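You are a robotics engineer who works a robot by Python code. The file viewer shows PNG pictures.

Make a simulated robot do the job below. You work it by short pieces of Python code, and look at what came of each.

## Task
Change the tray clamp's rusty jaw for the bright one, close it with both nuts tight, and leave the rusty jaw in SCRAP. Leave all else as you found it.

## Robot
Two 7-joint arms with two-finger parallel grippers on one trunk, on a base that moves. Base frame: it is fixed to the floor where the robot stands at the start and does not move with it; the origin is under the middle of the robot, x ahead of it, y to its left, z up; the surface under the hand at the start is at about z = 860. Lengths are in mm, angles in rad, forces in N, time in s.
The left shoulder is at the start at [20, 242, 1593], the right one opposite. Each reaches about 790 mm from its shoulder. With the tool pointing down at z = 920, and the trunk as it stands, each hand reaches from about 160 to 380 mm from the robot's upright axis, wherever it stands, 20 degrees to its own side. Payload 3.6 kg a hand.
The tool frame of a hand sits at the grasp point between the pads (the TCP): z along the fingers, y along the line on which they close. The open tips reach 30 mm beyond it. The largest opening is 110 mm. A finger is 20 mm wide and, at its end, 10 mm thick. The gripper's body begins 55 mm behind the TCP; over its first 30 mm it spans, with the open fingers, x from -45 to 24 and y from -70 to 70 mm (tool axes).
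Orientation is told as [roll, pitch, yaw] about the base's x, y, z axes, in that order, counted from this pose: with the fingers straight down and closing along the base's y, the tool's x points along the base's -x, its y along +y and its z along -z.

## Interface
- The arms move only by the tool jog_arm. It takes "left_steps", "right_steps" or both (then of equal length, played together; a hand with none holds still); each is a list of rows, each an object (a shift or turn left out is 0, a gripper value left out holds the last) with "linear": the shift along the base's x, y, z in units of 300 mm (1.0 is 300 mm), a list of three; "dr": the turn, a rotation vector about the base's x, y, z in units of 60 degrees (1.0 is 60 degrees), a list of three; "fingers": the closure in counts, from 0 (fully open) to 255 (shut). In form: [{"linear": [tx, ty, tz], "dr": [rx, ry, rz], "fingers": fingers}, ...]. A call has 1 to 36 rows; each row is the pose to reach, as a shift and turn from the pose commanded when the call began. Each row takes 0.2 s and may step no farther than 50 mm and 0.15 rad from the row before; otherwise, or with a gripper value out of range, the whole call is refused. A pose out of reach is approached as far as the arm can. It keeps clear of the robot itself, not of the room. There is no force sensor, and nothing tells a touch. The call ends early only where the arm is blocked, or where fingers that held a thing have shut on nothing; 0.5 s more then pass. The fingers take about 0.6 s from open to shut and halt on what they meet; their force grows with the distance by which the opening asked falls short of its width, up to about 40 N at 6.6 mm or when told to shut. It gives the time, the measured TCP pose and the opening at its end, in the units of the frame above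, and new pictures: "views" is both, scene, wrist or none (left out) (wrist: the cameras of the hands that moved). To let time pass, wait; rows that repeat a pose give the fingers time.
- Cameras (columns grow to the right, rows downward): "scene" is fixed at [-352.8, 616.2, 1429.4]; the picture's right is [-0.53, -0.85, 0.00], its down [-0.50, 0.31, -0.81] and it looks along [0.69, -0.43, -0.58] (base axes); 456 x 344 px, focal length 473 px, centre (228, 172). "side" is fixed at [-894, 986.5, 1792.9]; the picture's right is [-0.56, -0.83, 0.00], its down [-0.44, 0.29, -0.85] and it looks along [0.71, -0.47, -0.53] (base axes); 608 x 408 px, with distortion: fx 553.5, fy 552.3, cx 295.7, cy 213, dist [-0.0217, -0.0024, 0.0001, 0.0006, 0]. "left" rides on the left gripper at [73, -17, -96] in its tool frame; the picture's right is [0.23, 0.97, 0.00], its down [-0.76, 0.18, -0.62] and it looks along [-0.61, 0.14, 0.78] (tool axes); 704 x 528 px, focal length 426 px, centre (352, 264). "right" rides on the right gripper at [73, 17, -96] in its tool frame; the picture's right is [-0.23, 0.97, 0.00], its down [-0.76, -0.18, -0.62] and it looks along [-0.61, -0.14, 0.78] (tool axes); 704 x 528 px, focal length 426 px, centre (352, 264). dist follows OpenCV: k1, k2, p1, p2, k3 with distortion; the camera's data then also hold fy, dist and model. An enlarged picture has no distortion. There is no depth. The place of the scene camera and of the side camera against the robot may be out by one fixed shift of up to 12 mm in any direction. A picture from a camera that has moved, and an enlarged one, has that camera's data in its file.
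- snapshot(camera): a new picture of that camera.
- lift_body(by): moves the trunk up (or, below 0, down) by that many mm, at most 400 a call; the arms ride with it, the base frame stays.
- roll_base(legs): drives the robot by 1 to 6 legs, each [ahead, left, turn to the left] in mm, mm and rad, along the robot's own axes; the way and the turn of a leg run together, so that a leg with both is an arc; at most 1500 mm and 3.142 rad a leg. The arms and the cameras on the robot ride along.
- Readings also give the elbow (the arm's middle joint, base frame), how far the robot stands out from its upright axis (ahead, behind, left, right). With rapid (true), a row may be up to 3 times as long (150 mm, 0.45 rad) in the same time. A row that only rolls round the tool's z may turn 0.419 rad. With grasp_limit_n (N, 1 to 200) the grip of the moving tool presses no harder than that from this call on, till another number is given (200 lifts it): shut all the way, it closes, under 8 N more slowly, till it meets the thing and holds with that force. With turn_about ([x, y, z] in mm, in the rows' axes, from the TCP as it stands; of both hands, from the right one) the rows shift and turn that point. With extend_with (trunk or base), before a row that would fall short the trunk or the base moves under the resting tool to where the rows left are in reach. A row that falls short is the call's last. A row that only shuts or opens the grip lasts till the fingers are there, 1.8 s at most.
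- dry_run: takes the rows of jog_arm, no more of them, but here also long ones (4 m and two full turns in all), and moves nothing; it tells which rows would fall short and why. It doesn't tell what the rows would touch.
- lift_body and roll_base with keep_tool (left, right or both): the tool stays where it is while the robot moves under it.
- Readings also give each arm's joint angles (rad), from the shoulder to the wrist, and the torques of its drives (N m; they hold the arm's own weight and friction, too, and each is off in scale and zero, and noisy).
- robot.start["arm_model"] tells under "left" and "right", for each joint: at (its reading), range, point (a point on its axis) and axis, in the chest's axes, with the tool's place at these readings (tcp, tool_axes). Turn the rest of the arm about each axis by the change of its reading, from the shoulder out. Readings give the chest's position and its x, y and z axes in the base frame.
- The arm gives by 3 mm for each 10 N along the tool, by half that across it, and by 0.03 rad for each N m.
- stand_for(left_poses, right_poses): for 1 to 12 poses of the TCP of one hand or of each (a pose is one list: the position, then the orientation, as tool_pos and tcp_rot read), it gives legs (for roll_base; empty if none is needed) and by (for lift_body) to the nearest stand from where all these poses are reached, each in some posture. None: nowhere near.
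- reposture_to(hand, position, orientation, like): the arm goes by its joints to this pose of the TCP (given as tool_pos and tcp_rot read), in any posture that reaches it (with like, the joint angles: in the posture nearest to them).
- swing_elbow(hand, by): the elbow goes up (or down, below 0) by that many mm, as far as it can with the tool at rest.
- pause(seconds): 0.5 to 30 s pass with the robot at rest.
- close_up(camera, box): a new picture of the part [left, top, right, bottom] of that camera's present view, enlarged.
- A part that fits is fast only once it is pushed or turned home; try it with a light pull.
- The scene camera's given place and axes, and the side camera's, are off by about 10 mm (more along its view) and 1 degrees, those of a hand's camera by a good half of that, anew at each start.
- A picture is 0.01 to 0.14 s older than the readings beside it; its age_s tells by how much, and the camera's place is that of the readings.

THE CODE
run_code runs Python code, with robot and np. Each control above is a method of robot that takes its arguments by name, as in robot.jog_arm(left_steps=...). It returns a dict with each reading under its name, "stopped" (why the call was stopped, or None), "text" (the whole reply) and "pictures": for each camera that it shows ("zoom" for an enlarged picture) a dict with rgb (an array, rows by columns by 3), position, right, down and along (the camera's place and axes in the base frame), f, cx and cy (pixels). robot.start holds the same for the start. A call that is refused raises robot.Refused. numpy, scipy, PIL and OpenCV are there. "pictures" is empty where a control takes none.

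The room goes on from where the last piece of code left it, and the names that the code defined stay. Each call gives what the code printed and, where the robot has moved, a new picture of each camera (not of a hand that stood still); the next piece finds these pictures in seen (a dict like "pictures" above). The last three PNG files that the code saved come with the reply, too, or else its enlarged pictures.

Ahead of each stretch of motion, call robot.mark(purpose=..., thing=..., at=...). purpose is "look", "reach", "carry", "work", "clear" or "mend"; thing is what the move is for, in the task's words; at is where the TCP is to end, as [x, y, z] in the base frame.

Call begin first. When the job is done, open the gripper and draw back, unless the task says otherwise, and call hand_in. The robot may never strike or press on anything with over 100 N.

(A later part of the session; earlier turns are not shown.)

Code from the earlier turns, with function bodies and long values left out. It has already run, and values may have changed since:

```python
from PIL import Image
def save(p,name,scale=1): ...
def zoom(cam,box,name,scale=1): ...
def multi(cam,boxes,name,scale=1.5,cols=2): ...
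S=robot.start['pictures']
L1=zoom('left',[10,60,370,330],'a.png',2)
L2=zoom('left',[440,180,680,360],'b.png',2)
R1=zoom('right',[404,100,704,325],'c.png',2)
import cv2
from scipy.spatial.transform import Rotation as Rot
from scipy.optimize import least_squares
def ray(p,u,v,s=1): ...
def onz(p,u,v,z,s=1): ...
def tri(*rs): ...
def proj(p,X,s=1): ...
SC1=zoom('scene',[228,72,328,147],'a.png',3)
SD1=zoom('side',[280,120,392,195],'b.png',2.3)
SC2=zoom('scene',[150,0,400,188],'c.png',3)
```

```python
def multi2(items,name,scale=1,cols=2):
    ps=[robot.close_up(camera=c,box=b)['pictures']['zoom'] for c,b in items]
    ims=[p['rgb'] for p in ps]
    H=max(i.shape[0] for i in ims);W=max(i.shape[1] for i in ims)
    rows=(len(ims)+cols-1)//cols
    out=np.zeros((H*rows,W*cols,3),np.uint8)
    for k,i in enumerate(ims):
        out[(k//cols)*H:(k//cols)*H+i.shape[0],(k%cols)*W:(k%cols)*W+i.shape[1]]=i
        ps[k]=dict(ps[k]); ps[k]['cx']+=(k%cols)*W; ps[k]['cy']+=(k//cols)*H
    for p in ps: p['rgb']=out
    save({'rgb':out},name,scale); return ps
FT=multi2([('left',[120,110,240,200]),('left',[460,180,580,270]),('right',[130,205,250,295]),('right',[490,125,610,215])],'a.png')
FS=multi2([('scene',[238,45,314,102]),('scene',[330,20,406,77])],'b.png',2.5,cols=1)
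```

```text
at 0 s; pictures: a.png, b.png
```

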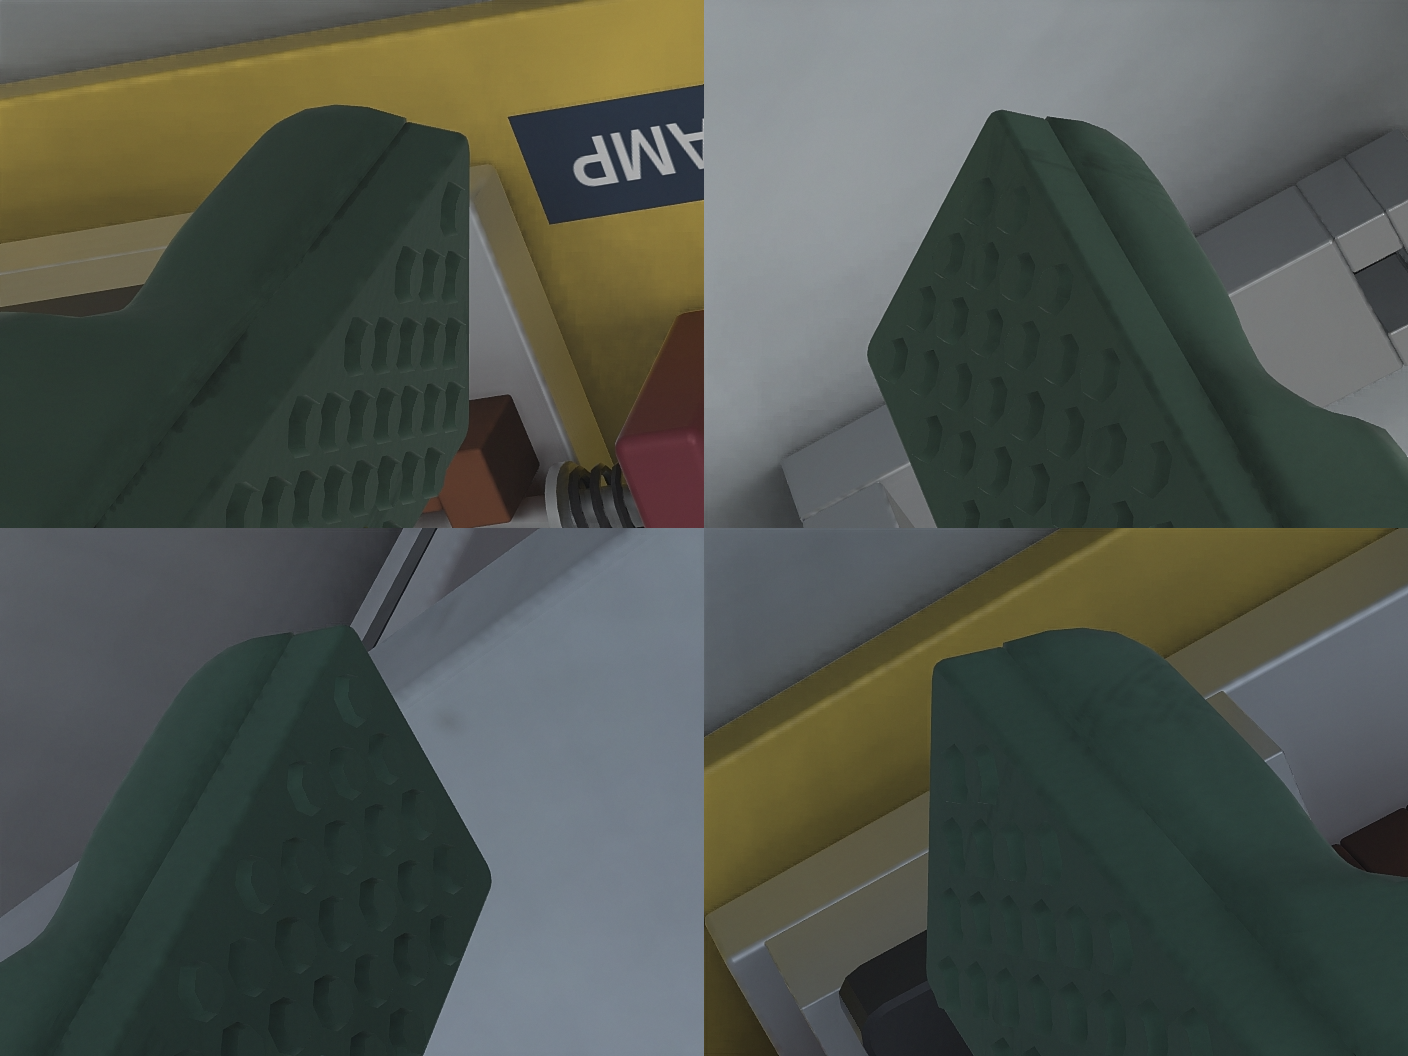

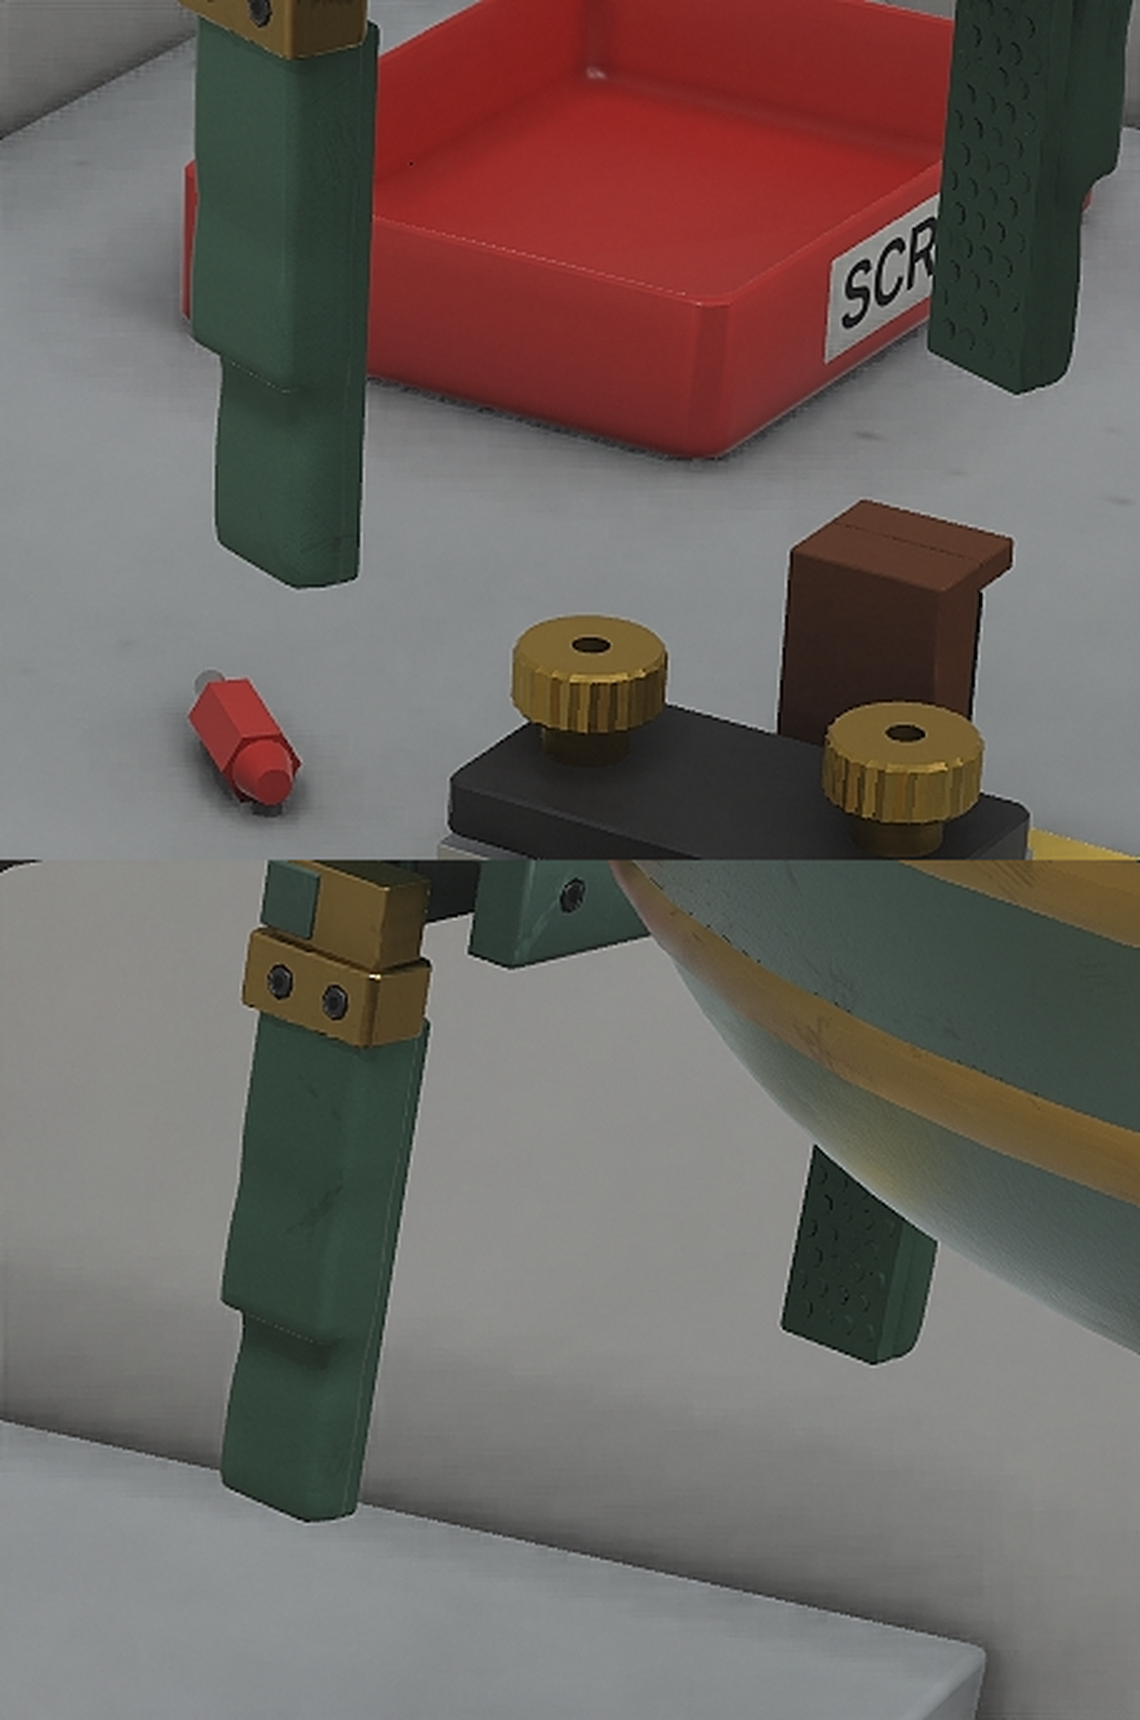

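```python
R0=np.diag([-1.,1,-1])
def Rt(rpy): return Rot.from_euler('xyz',rpy).as_matrix()@R0
def pose(rd,h): return np.array(rd[h+'_tool_pos'],float),Rt(rd[h+'_tcp_rot'])
CAMS=['scene','side','left','right']
corr={c:np.zeros(7) for c in CAMS}
def fix(p,cam,c=None):
    c=corr[cam] if c is None else c
    M=np.stack([p['right'],p['down'],p['along']],1)
    M2=M@Rot.from_rotvec(c[3:6]).as_matrix()
    q=dict(p); q['position']=np.array(p['position'])+M@c[:3]; q['right'],q['down'],q['along']=M2.T
    q['f']=p['f']*(1+c[6])
    if 'fy' in p: q['fy']=p['fy']*(1+c[6])
    return q
OBS=[]  # (cam,pic,scale,name or xyz,u,v,sigma)
def add(cam,p,s,d,sig=2.0):
    p={k:v for k,v in p.items() if k!='rgb'}
    for n,uv in (d.items() if isinstance(d,dict) else d): OBS.append((cam,p,s,n,uv[0],uv[1],sig))
def tip(rd,h,x,sy,z=30):
    P,R=pose(rd,h); return P+R@np.array([x,sy*rd[h+'_finger_gap']/2,z])
st=robot.start
add('scene',SC1,3,dict(S1=(632,903),S2=(176,745),S3=(1207,434),nF=(675,219),nN=(962,300),LA=(796,709),LB=(867,731),LC=(589,873),J1=(859,133),J2=(925,87),J3=(1061,122),J4=(992,170),B1=(856,655),B2=(1081,476),B3=(460,534)))
add('side',SD1,2.3,dict(S1=(566,889),S2=(275,792),S3=(958,587),nF=(602,450),nN=(785,504),LA=(677,768),LB=(721,783),LC=(540,871),J1=(722,391),J2=(767,360),J3=(856,385),J4=(810,417),B1=(716,733),B2=(869,618),B3=(461,652)))
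add('left',L1,2,dict(S1=(1174,214),S2=(1268,627),S3=(137,387),nF=(566,799),LA=(797,344),LB=(770,273),LC=(1146,289),B1=(744,322),B3=(884,681)))
add('right',R1,2,dict(S3=(154,549),LA=(1014,147),LB=(987,65),B1=(1003,147),B2=(425,463),J1=(622,935),J2=(463,1003),J3=(385,890),J4=(553,812)))
add('left',FT[0],1,[(tip(st,'left',10,-1),(469,135)),(tip(st,'left',-10,-1),(469,427))],6)
add('left',FT[1],1,[(tip(st,'left',10,1),(995,108)),(tip(st,'left',-10,1),(865,353))],6)
add('right',FT[2],1,[(tip(st,'right',10,-1),(353,623)),(tip(st,'right',-10,-1),(494,881))],6)
add('right',FT[3],1,[(tip(st,'right',10,1),(934,660)),(tip(st,'right',-10,1),(926,978))],6)
add('scene',FS[0],2.5,[(tip(st,'left',10,1),(357,580)),(tip(st,'left',10,-1),(1018,395)),(tip(st,'left',-10,-1),(927,351))],4)
add('scene',FS[1],2.5,[(tip(st,'right',10,1),(355,1514)),(tip(st,'right',10,-1),(873,1366)),(tip(st,'right',-10,-1),(780,1329))],4)
add('side',SD1,2.3,[(tip(st,'left',10,1),(443,444)),(tip(st,'left',10,-1),(808,336)),(tip(st,'left',-10,-1),(762,309)),(tip(st,'right',10,1),(1233,256))],3)
PT={}
def BA(verbose=True,fsig=0.003,thr=2.5):
    names=sorted({o[3] for o in OBS if isinstance(o[3],str)})
    names=[n for n in names if sum(1 for o in OBS if isinstance(o[3],str) and o[3]==n)>1]
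    obs=[o for o in OBS if not isinstance(o[3],str) or o[3] in names]
    for n in names:
        if n not in PT: PT[n]=tri(*[ray(fix(o[1],o[0]),o[4],o[5],o[2]) for o in obs if isinstance(o[3],str) and o[3]==n])[0]
    x0=np.concatenate([corr[c] for c in CAMS]+[PT[n] for n in names])
    pri=np.array([12,12,18,.017,.017,.017,fsig]*2+[4,4,6,.01,.01,.01,fsig]*2)
    idx={n:i for i,n in enumerate(names)}
    def res(x):
        cs={c:x[7*i:7*i+7] for i,c in enumerate(CAMS)};P=x[28:].reshape(-1,3)
        out=[];cache={}
        for cam,p,s,n,u,v,sg in obs:
            if id(p) not in cache: cache[id(p)]=fix(p,cam,cs[cam])
            X=P[idx[n]] if isinstance(n,str) else n
            out.append((proj(cache[id(p)],X,s)-[u,v])/sg)
        return np.concatenate(out+[x[:28]/pri])
    r=least_squares(res,x0,x_scale=np.concatenate([pri,np.ones(3*len(names))]),loss='soft_l1',f_scale=2)
    cov=np.linalg.inv(r.jac.T@r.jac);sd=np.sqrt(np.diag(cov))
    for i,c in enumerate(CAMS): corr[c]=r.x[7*i:7*i+7]; print(c,corr[c][:3],np.degrees(corr[c][3:6]),round(corr[c][6],4),'sd',sd[7*i:7*i+3],np.degrees(sd[7*i+3:7*i+6]))
    for n in names:
        PT[n]=r.x[28:].reshape(-1,3)[idx[n]]
        if verbose: print(n,PT[n],sd[28:].reshape(-1,3)[idx[n]])
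    f=res(r.x)[:2*len(obs)].reshape(-1,2)
    print('rms',np.sqrt((f**2).mean()))
    for o,e in zip(obs,f):
        if np.linalg.norm(e)>thr: print('  out',o[0],o[3],o[4:6],e*o[6])
BA()
```

```text
scene [-2.77 -1.78 -6.73] [0.82 0.09 0.37] -0.0004 sd [3.24 3.82 5.76] [0.25 0.21 0.16]
side [ 0.83  3.61 -1.93] [-0.39 -0.39 -0.42] -0.0001 sd [6.04 6.93 9.26] [0.24 0.21 0.2 ]
left [-0.71  5.17 -8.78] [-0.42 -0.55  0.14] -0.0006 sd [0.62 0.85 0.69] [0.29 0.19 0.14]
right [-2.21 -3.37  4.12] [0.24 0.21 0.29] -0.0002 sd [0.82 0.84 0.61] [0.32 0.28 0.13]
B1 [422.06 -48.57 880.4 ] [1.21 0.64 1.26]
B2 [ 454.54 -127.49  880.08] [1.36 0.69 1.38]
B3 [500.34 -18.12 879.17] [1.71 0.83 1.65]
J1 [ 509.36 -113.81  931.94] [1.45 0.65 1.32]
J2 [ 518.45 -137.    932.05] [1.57 0.68 1.38]
J3 [ 491.6  -147.85  932.4 ] [1.37 0.63 1.25]
J4 [ 482.6  -124.09  932.  ] [1.27 0.6  1.19]
LA [428.68 -40.93 869.  ] [1.3  0.67 1.37]
LB [415.29 -46.38 868.98] [1.24 0.66 1.32]
LC [402.12  24.89 869.21] [1.19 0.61 1.28]
S1 [385.48  28.18 872.56] [1.11 0.57 1.22]
S2 [472.07  63.29 872.56] [1.45 0.79 1.47]
S3 [ 465.38 -168.9   873.03] [1.52 0.85 1.5 ]
nF [508.19 -70.5  925.67] [1.81 0.99 1.58]
nN [456.9  -96.64 923.13] [9.58 8.21 6.13]
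rms 0.5863333725038323
  out left B1 (744, 322) [-2.    4.78]
at 0 s; pictures: none, as the robot has not moved
```

```python
def F(p,cam): return fix(p,cam)
sc1=F(SC1,'scene');sd1=F(SD1,'side');sc2=F(SC2,'scene');l1=F(L1,'left');l2=F(L2,'left');r1=F(R1,'right');fs0=F(FS[0],'scene')
nN=onz(sc1,962,300,925.7,3);nF=PT['nF'];print(nN,nF,np.linalg.norm(nN-nF),np.degrees(np.arctan2(*(nF-nN)[1::-1])))
O=(nN+nF)/2;O[2]=0;yaw=np.radians(22.0)
def Cm(yaw): return Rot.from_euler('z',yaw).as_matrix()
def loc(X): return (np.array(X)-O)@Cm(yaw)
def wor(X): return O+np.array(X,float)@Cm(yaw).T
for n in PT: print(n,loc(PT[n]))
def onplane(p,u,v,s,ax,val):
    o,d=ray(p,u,v,s);o=loc(o);d=d@Cm(yaw);return o+d*(val-o[ax])/d[ax]
xs=loc(PT['B1'])[0]
for n,uv in dict(base_bot=(855,708),guide_bot=(928,596),guide_top=(932,518),guide_top2=(1077,405),cov_top=(968,460),cov_bot=(966,502),cov_top2=(1076,374)).items(): print(n,onplane(sc1,*uv,3,0,xs))
print('nut L/R',loc(onz(sc1,891,305,925,3)),loc(onz(sc1,1034,305,925,3)))
print('table edge',onz(sc2,1345,397,862,3),onz(sc2,680,1030,862,3),onz(sc2,895,288,862,3), onz(sc2,100,497,862,3),onz(sc2,545,260,862,3))
print('bin',onz(fs0,705,460,862,2.5),onz(fs0,184,318,862,2.5),onz(fs0,596,75,864,2.5),onz(fs0,1090,205,862,2.5),onz(sd1,953,143,862,2.3),onz(sd1,695,314,862,2.3))
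for z in (890,900,905): print('rim',onz(fs0,712,305,z,2.5))
print('bright bottom',onz(l2,195,464,862,2),onz(l2,812,128,862,2))
print('bright top',[onz(l2,*uv,878,2) for uv in [(852,184),(921,316),(216,521),(292,481)]])
print('bright up',[onz(l2,*uv,914,2) for uv in [(351,636),(437,746),(288,815),(200,710)]])
print('plugs',[onz(sc2,*uv,867,3) for uv in [(570,515),(410,548),(303,627)]],onz(l2,205,885,867,2))
l0=F(S['left'],'left')
print('sheet foot',onz(l0,632,229,864),onz(l0,690,0,864),'cyl',onz(l0,660,282,890))
s0=F(S['scene'],'scene')
print('sheet bottom corner',onz(s0,222,201,862))
CZ=zoom('side',[130,135,300,315],'c.png')
print('sheet top corner',tri(ray(s0,152,58),ray(F(CZ,'side'),377,14)))
```

```text
[452.8  -92.96 925.7 ] [508.19 -70.5  925.67] 59.76499181363688 22.074576420683726
B1 [-41.76  52.63 880.4 ]
B2 [-41.21 -32.7  880.08]
B3 [ 42.23  51.54 879.17]
J1 [ 14.75 -40.55 931.94]
J2 [ 14.49 -65.46 932.05]
J3 [-14.47 -65.46 932.4 ]
J4 [-13.91 -40.06 932.  ]
LA [-32.76  57.24 869.  ]
LB [-47.21  57.2  868.98]
LC [-32.73 128.22 869.21]
S1 [-46.93 137.5  872.56]
S2 [ 46.51 137.61 872.56]
S3 [-46.67 -75.16 873.03]
nF [ 29.88   0.04 925.67]
nN [-27.47  -4.98 923.13]
base_bot [-41.76  51.79 869.43]
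guide_bot [-41.76  26.88 881.1 ]
guide_top [-41.76  27.99 897.29]
guide_top2 [-41.76 -26.92 897.29]
cov_top [-41.76  15.76 903.73]
cov_bot [-41.76  15.04 895.02]
cov_top2 [-41.76 -25.18 904.29]
nut L/R [-19.77   7.8  925.  ] [-40.8  -7.  925. ]
table edge [ 508.25 -522.12  862.  ] [240.32 136.54 862.  ] [ 768.87 -422.78  862.  ] [766.4  112.66 862.  ] [ 923.33 -272.26  862.  ]
bin [ 672.49 -228.28  862.  ] [ 788.88 -182.5   862.  ] [ 849.79 -335.88  864.  ] [ 734.53 -381.08  862.  ] [ 733.34 -380.84  862.  ] [ 673.39 -229.86  862.  ]
rim [ 681.51 -234.79  890.  ]
rim [ 662.48 -219.08  900.  ]
rim [ 652.96 -211.23  905.  ]
bright bottom [492.22 202.65 862.  ] [412.84 266.29 862.  ]
bright top [array([412.71, 265.3 , 878.  ]), array([431.03, 287.91, 878.  ]), array([491.16, 202.07, 878.  ]), array([480.92, 210.38, 878.  ])]
bright up [array([480.9 , 210.05, 914.  ]), array([498.75, 232.3 , 914.  ]), array([517.68, 216.7 , 914.  ]), array([499.7 , 194.62, 914.  ])]
plugs [array([609.6 , -71.85, 867.  ]), array([621.81,  15.2 , 867.  ]), array([579.33, 100.4 , 867.  ])] [581.9  241.21 867.  ]
sheet foot [426.68 327.07 864.  ] [262.18 253.28 864.  ] cyl [459.83 364.36 890.  ]
sheet bottom corner [262.08 246.98 862.  ]
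sheet top corner (array([ 392.9 ,  308.2 , 1122.21]), [0.48, 0.48])
at 0 s; pictures: c.png
```

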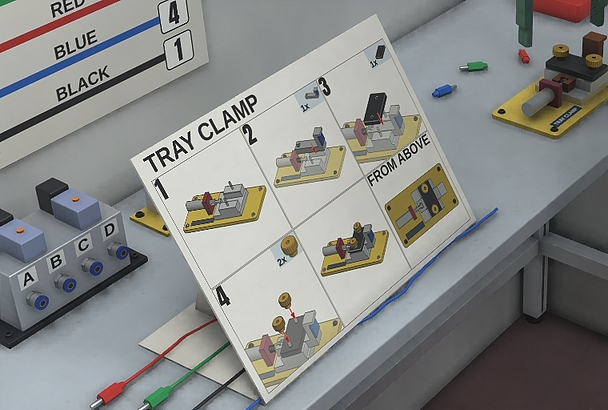

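```python
W1=zoom('side',[200,150,608,408],'a.png',2)
W2=zoom('right',[60,0,420,270],'b.png',2)
def T(X): return np.array(X,float)@Cm(yaw)
def Ti(X): return np.array(X,float)@Cm(yaw).T
r0=F(S['right'],'right')
print('wall/floor',T(onz(r0,175,0,0)),T(onz(r0,255,97,0)),T(onz(s0,330,255,0)),T(onz(s0,265,228,0)))
rp=[list(nF[:2])+[941,0,0,0.385],list(nN[:2])+[941,0,0,0.385],list(Ti([590,-560,920]))+[0,0,1.95],list(Ti([405,-460,900]))+[0,0,1.95]]
lp=[[495,216,915,0,0,-0.68],list(wor([0,-48,935]))+[0,0,-1.187]]
print(robot.stand_for(left_poses=lp,right_poses=rp))
```

```text
wall/floor [  66.04 -689.31    0.  ] [ 332.23 -689.53    0.  ] [ 396.02 -707.47    0.  ] [ 710.73 -693.21    0.  ]
{'stopped': None, 'text': 'legs: [[150.0, -75.0, 0.0], [0.0, 0.0, 0.262]]\nby: -400.0', 'legs': [[150.0, -75.0, 0.0], [0.0, 0.0, 0.262]], 'by': -400.0, 'pictures': {}}
at 0 s; pictures: scene, side, a.png, b.png
```

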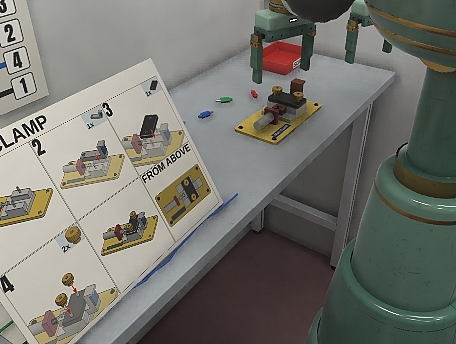

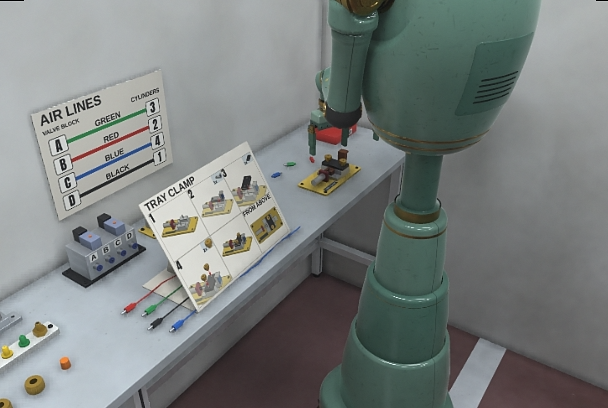

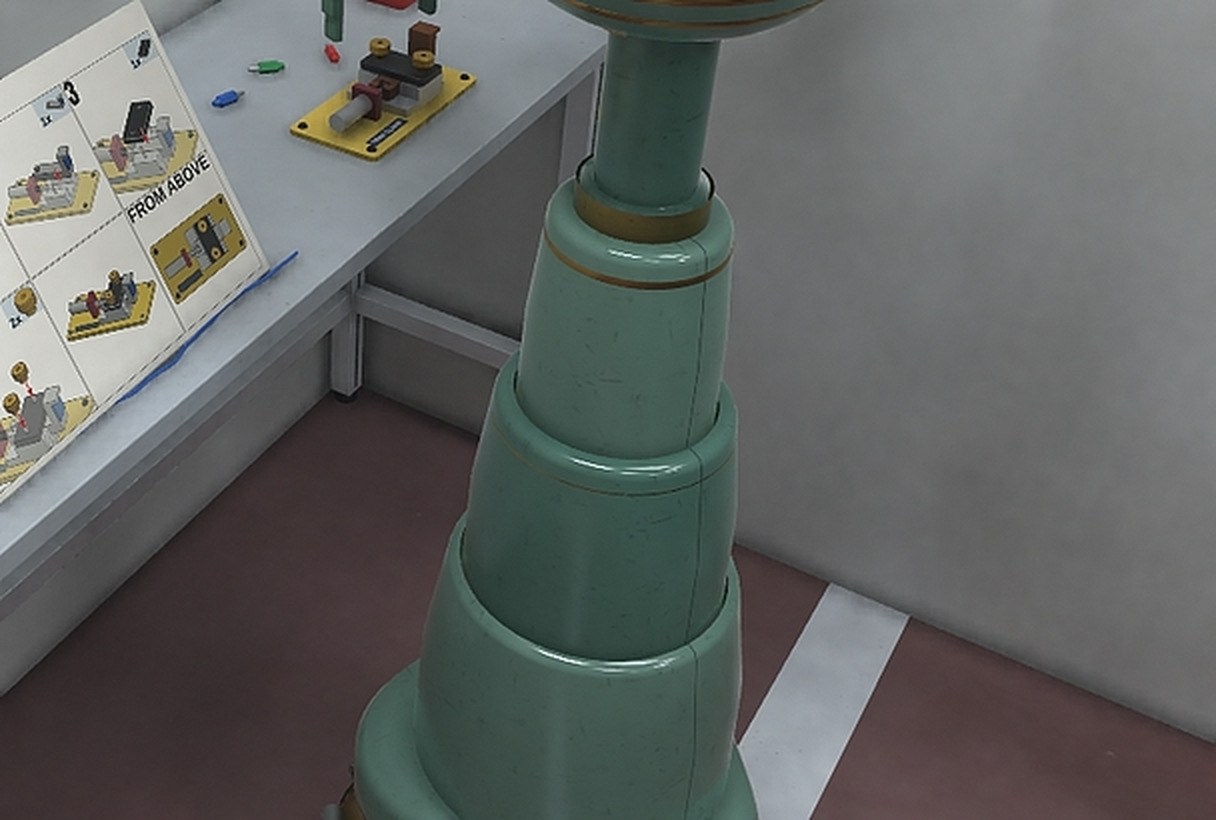

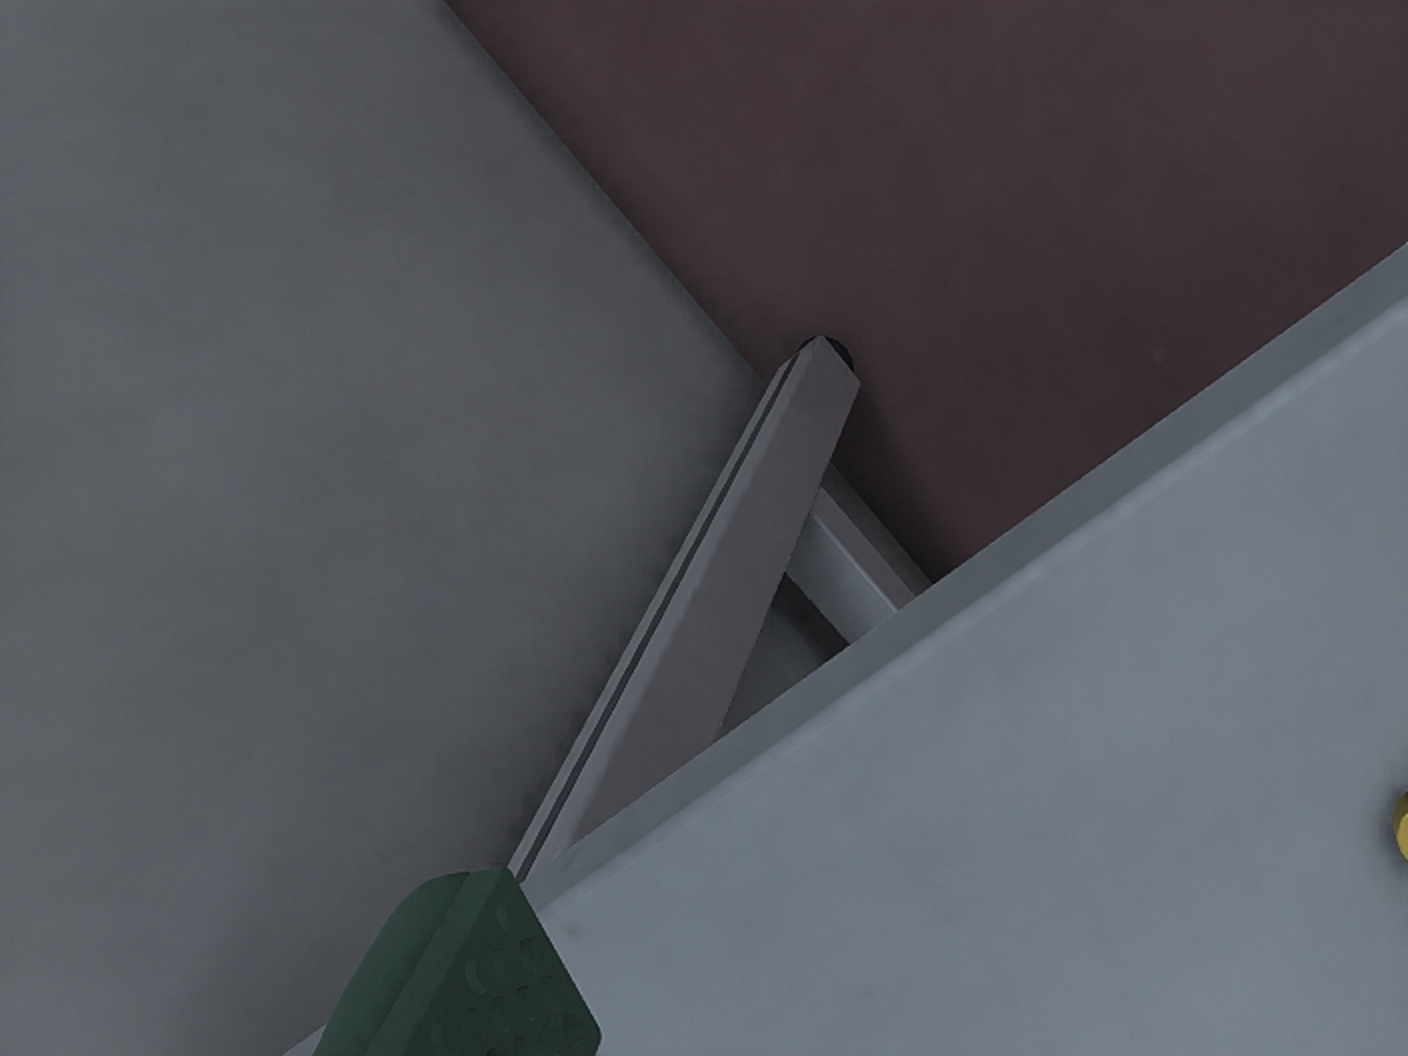

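```python
W0=robot.close_up(camera='side',box=[150,0,608,408])['pictures']['zoom'];w0=F(W0,'side')
im=cv2.resize(W0['rgb'].copy(),None,fx=2.5,fy=2.5,interpolation=cv2.INTER_CUBIC)
rt=np.cross(np.array([0,0,0.])-w0['position'],[0,0,1]);rt/=np.linalg.norm(rt)
for z in range(200,1600,100):
    for r in (-300,-200,-100,0,100,200,300):
        u,v=proj(w0,np.array([0,0,z])+rt*r,2.5);cv2.circle(im,(int(u),int(v)),2,(255,255,0),-1)
        if r==0: cv2.putText(im,str(z),(int(u)+4,int(v)),0,0.5,(255,255,0),1)
Image.fromarray(im).save('a.png')
AM=robot.start['arm_model']
def fk(h,q):
    m=AM[h];R=np.eye(3);t=np.zeros(3);pts=[]
    for i in range(7):
        p=np.array(m['point'][i]);a=np.array(m['axis'][i]);a=a/np.linalg.norm(a)
        pts.append(R@p+t)
        Ri=Rot.from_rotvec(a*(q[i]-m['at'][i])).as_matrix()
        t=t+R@(p-Ri@p);R=R@Ri
    return R@np.array(m['tcp'])+t,R@np.array(m['tool_axes']).T,np.array(pts)
for q4 in (0.035,0.2,0.4,0.6,0.8,1.0,1.4):
    q=list(AM['right']['at']);q[3]=q4;_,_,pts=fk('right',q);print(q4,np.linalg.norm(pts[5]-pts[1]))
print(np.linalg.norm(pts[3]-pts[1]),np.linalg.norm(pts[5]-pts[3]))
```

```text
0.035 601.0192900306862
0.2 602.9144391447834
0.4 599.7227134250344
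0.6 590.5484447837931
0.8 575.4837612803185
1.0 554.6800084964233
1.4 496.7478253899422
313.4363252719761 289.48094928682264
at 0 s; pictures: a.png
```

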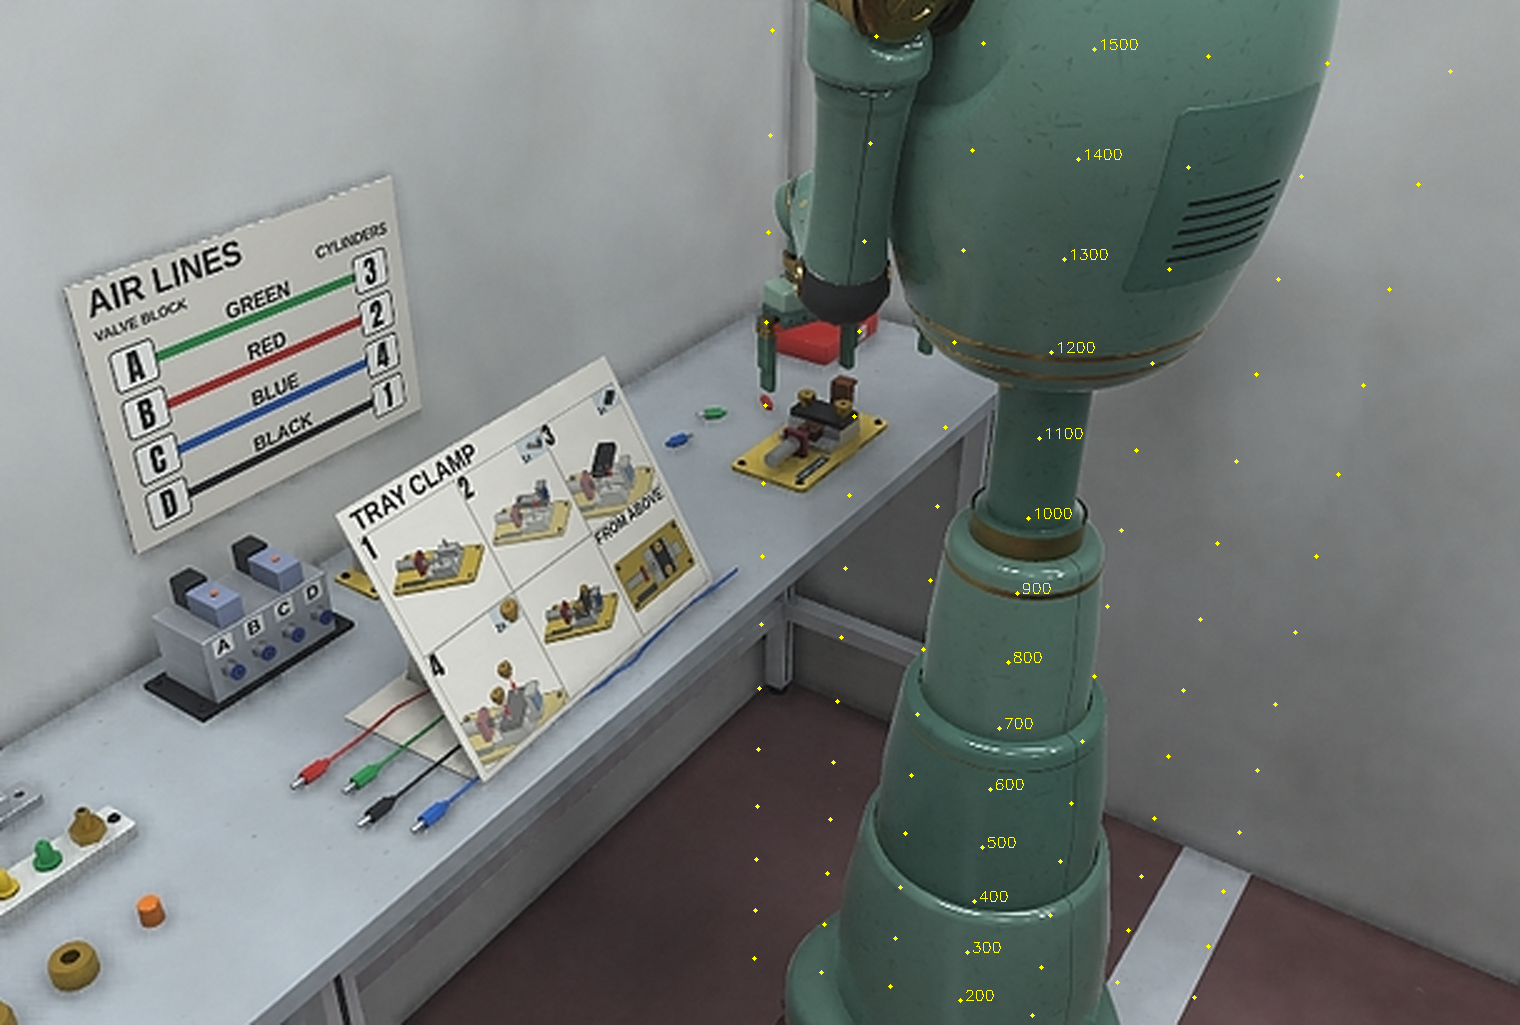

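```python
def show(r,hs=('left','right')):
    print('t',r['time'],'stopped',r['stopped'])
    for h in hs:
        print(h,r[h+'_tool_pos'],r[h+'_tcp_rot'],'gap',r[h+'_finger_gap'],'elbowT',T(r[h+'_elbow']));print('   q',r[h+'_joint angles'],'tq',r[h+'_joint torques'])
    print('base',r['robot x, y, heading'],'out',r['stands out'],'chest',r['chest position'])
robot.mark(purpose='reach',thing='nuts of the tray clamp',at=[float(v) for v in Ti([437,-333,1058])])
r=robot.lift_body(by=-240,keep_tool='both');show(r);print(r['text'][:300])
```

```text
t 0.5 stopped None
left [344.0, 52.6, 1077.3] [0.001, 0.0, -0.001] gap 109.9 elbowT [ 164.2   152.82 1291.4 ]
   q [0.168, -0.086, -0.534, 1.4, 0.639, -1.934, 1.168] tq [9.69, -4.65, -0.56, 5.66, -0.18, -0.11, 0.02]
right [354.1, -208.3, 1057.7] [-0.002, -0.001, 0.0] gap 110.0 elbowT [  17.72 -442.24 1376.8 ]
   q [0.613, 0.627, -1.33, 1.487, 1.211, -1.395, 1.318] tq [11.7, 2.62, 5.38, 3.53, 0.04, 0.01, 0.01]
base [3.7, 1.5, 0.001] out [409.0, 323.0, 299.0, 475.0] chest [1.6, -0.1, 1592.2]
time: 0.5
left_tool_pos: [344.0, 52.6, 1077.3]
left_tcp_rot: [0.001, 0.0, -0.001]
left_finger_gap: 109.9
left_joint angles: [0.168, -0.086, -0.534, 1.4, 0.639, -1.934, 1.168]
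left_joint torques: [9.69, -4.65, -0.56, 5.66, -0.18, -0.11, 0.02]
left_elbow: [95.0, 203.2, 1291.4]
left hand out of reach,
at 1 s; pictures: scene, side
```

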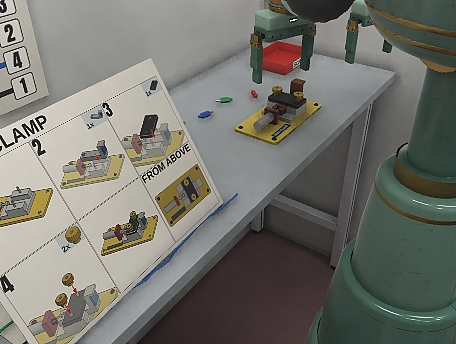

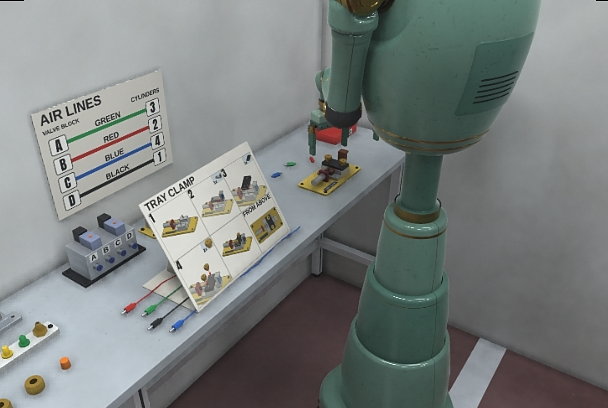

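```python
print(r['text'])
def row(d=(0,0,0),rv=(0,0,0),f=None):
    o={'linear':[float(x)/300 for x in d],'dr':[float(x)/(np.pi/3) for x in rv]}
    if f is not None:o['fingers']=float(f)
    return o
print(robot.dry_run(left_steps=[row((0,0,20*k)) for k in range(1,13)])['text'])
print(robot.dry_run(right_steps=[row((0,0,20*k)) for k in range(1,13)])['text'])
```

```text
time: 0.5
left_tool_pos: [344.0, 52.6, 1077.3]
left_tcp_rot: [0.001, 0.0, -0.001]
left_finger_gap: 109.9
left_joint angles: [0.168, -0.086, -0.534, 1.4, 0.639, -1.934, 1.168]
left_joint torques: [9.69, -4.65, -0.56, 5.66, -0.18, -0.11, 0.02]
left_elbow: [95.0, 203.2, 1291.4]
left hand out of reach, approached as far as the arm can: row 1
right_tool_pos: [354.1, -208.3, 1057.7]
right_tcp_rot: [-0.002, -0.001, 0.0]
right_finger_gap: 110.0
right_joint angles: [0.613, 0.627, -1.33, 1.487, 1.211, -1.395, 1.318]
right_joint torques: [11.7, 2.62, 5.38, 3.53, 0.04, 0.01, 0.01]
right_elbow: [182.1, -403.4, 1376.8]
trunk travel left (down, up): [-705.0, 58.0]
robot x, y, heading: [3.7, 1.5, 0.001]
stands out: [409.0, 323.0, 299.0, 475.0]
chest position: [1.6, -0.1, 1592.2]
chest axes: [[1.0, 0.0, -0.0013], [0.0, 1.0, 0.0001], [0.0013, -0.0001, 1.0]]
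every row is in reach
every row is in reach
at 1 s; pictures: scene, side
```

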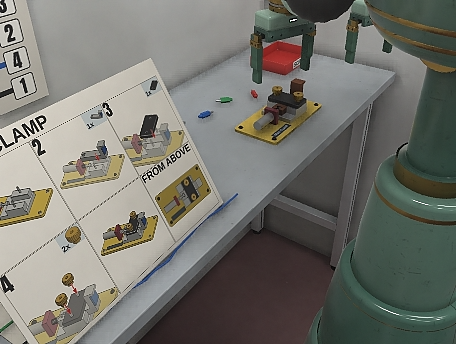

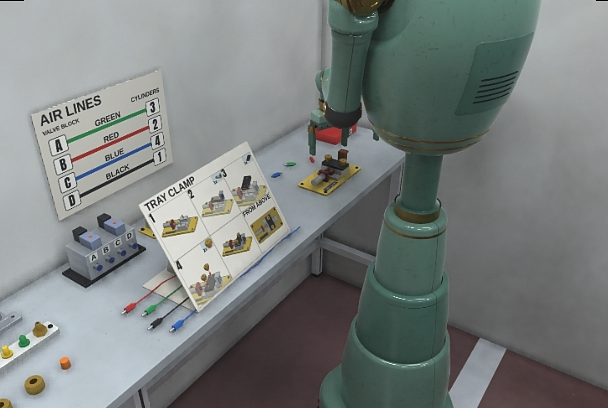

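```python
robot.mark(purpose='reach',thing='nuts of the tray clamp',at=[float(v) for v in Ti([437,-333,1058])])
r=robot.roll_base(legs=[[106,-107,0.384]]);show(r);print(r['text'][-400:]);print(T(r['chest position']))
```

```text
t 3.4 stopped None
left [425.1, 89.1, 1075.3] [0.0, 0.001, 0.383] gap 109.9 elbowT [ 189.16   88.05 1289.8 ]
   q [0.208, -0.024, -0.625, 1.4, 0.726, -1.929, 1.243] tq [10.23, -3.82, -0.2, 5.38, -0.16, -0.16, 0.04]
right [531.7, -149.7, 1056.5] [-0.001, 0.001, 0.382] gap 110.0 elbowT [ 261.59 -529.77 1374.2 ]
   q [0.614, 0.627, -1.33, 1.487, 1.213, -1.395, 1.316] tq [11.59, 3.0, 4.97, 3.43, 0.05, 0.01, 0.02]
base [123.4, -86.8, 0.381] out [410.0, 317.0, 304.0, 475.0] chest [126.5, -88.3, 1592.3]
0.627, -1.33, 1.487, 1.213, -1.395, 1.316]
right_joint torques: [11.59, 3.0, 4.97, 3.43, 0.05, 0.01, 0.02]
right_elbow: [441.0, -393.2, 1374.2]
trunk travel left (down, up): [-705.0, 58.0]
robot x, y, heading: [123.4, -86.8, 0.381]
stands out: [410.0, 317.0, 304.0, 475.0]
chest position: [126.5, -88.3, 1592.3]
chest axes: [[0.9278, 0.3732, -0.0019], [-0.3732, 0.9278, 0.0006], [0.002, 0.0002, 1.0]]
[  84.21 -129.26 1592.3 ]
at 3 s; pictures: scene, right, left, side
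```

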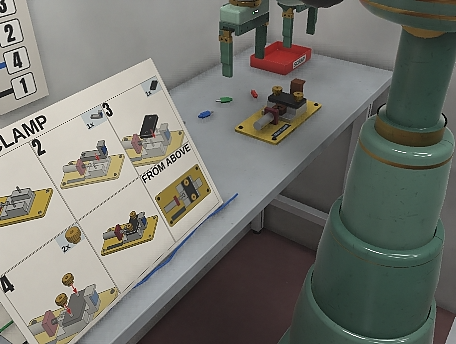

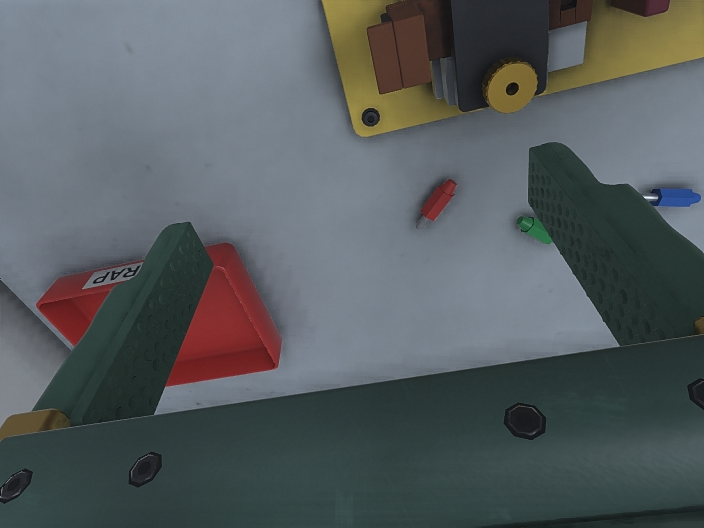

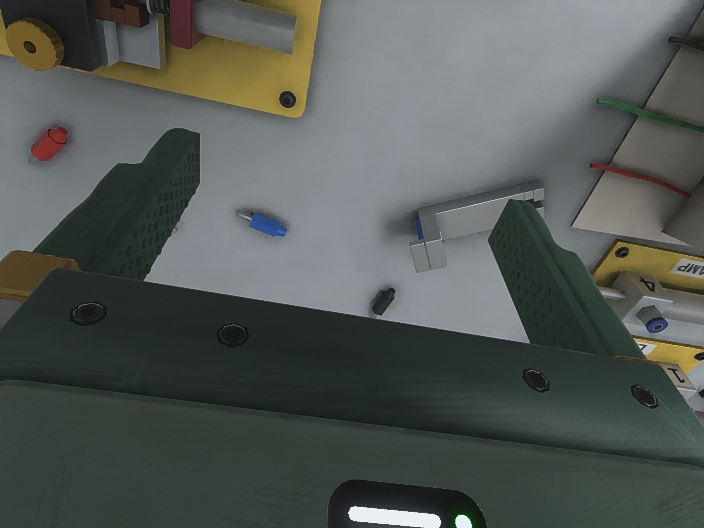

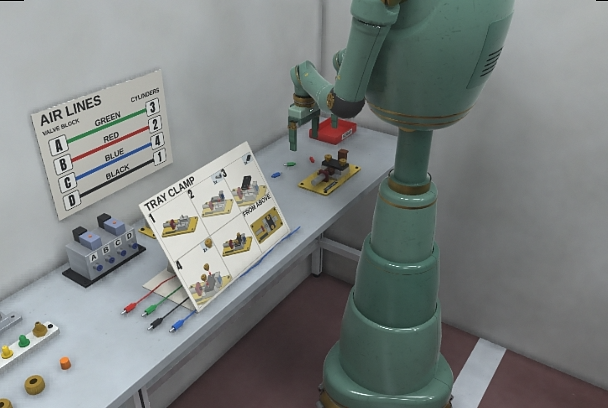

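```python
RD1=r
L3=zoom('left',[0,0,320,240],'a.png',2)
L4=zoom('left',[390,160,560,288],'b.png',2)
R2=zoom('right',[340,0,680,255],'c.png',2)
SEEN1=dict(seen)
BIN1=robot.close_up(camera='scene',box=[243,30,319,87])['pictures']['zoom']
BIN2=robot.close_up(camera='right',box=[20,200,300,410])['pictures']['zoom']
```

```text
at 3 s; pictures: a.png, b.png, c.png
```

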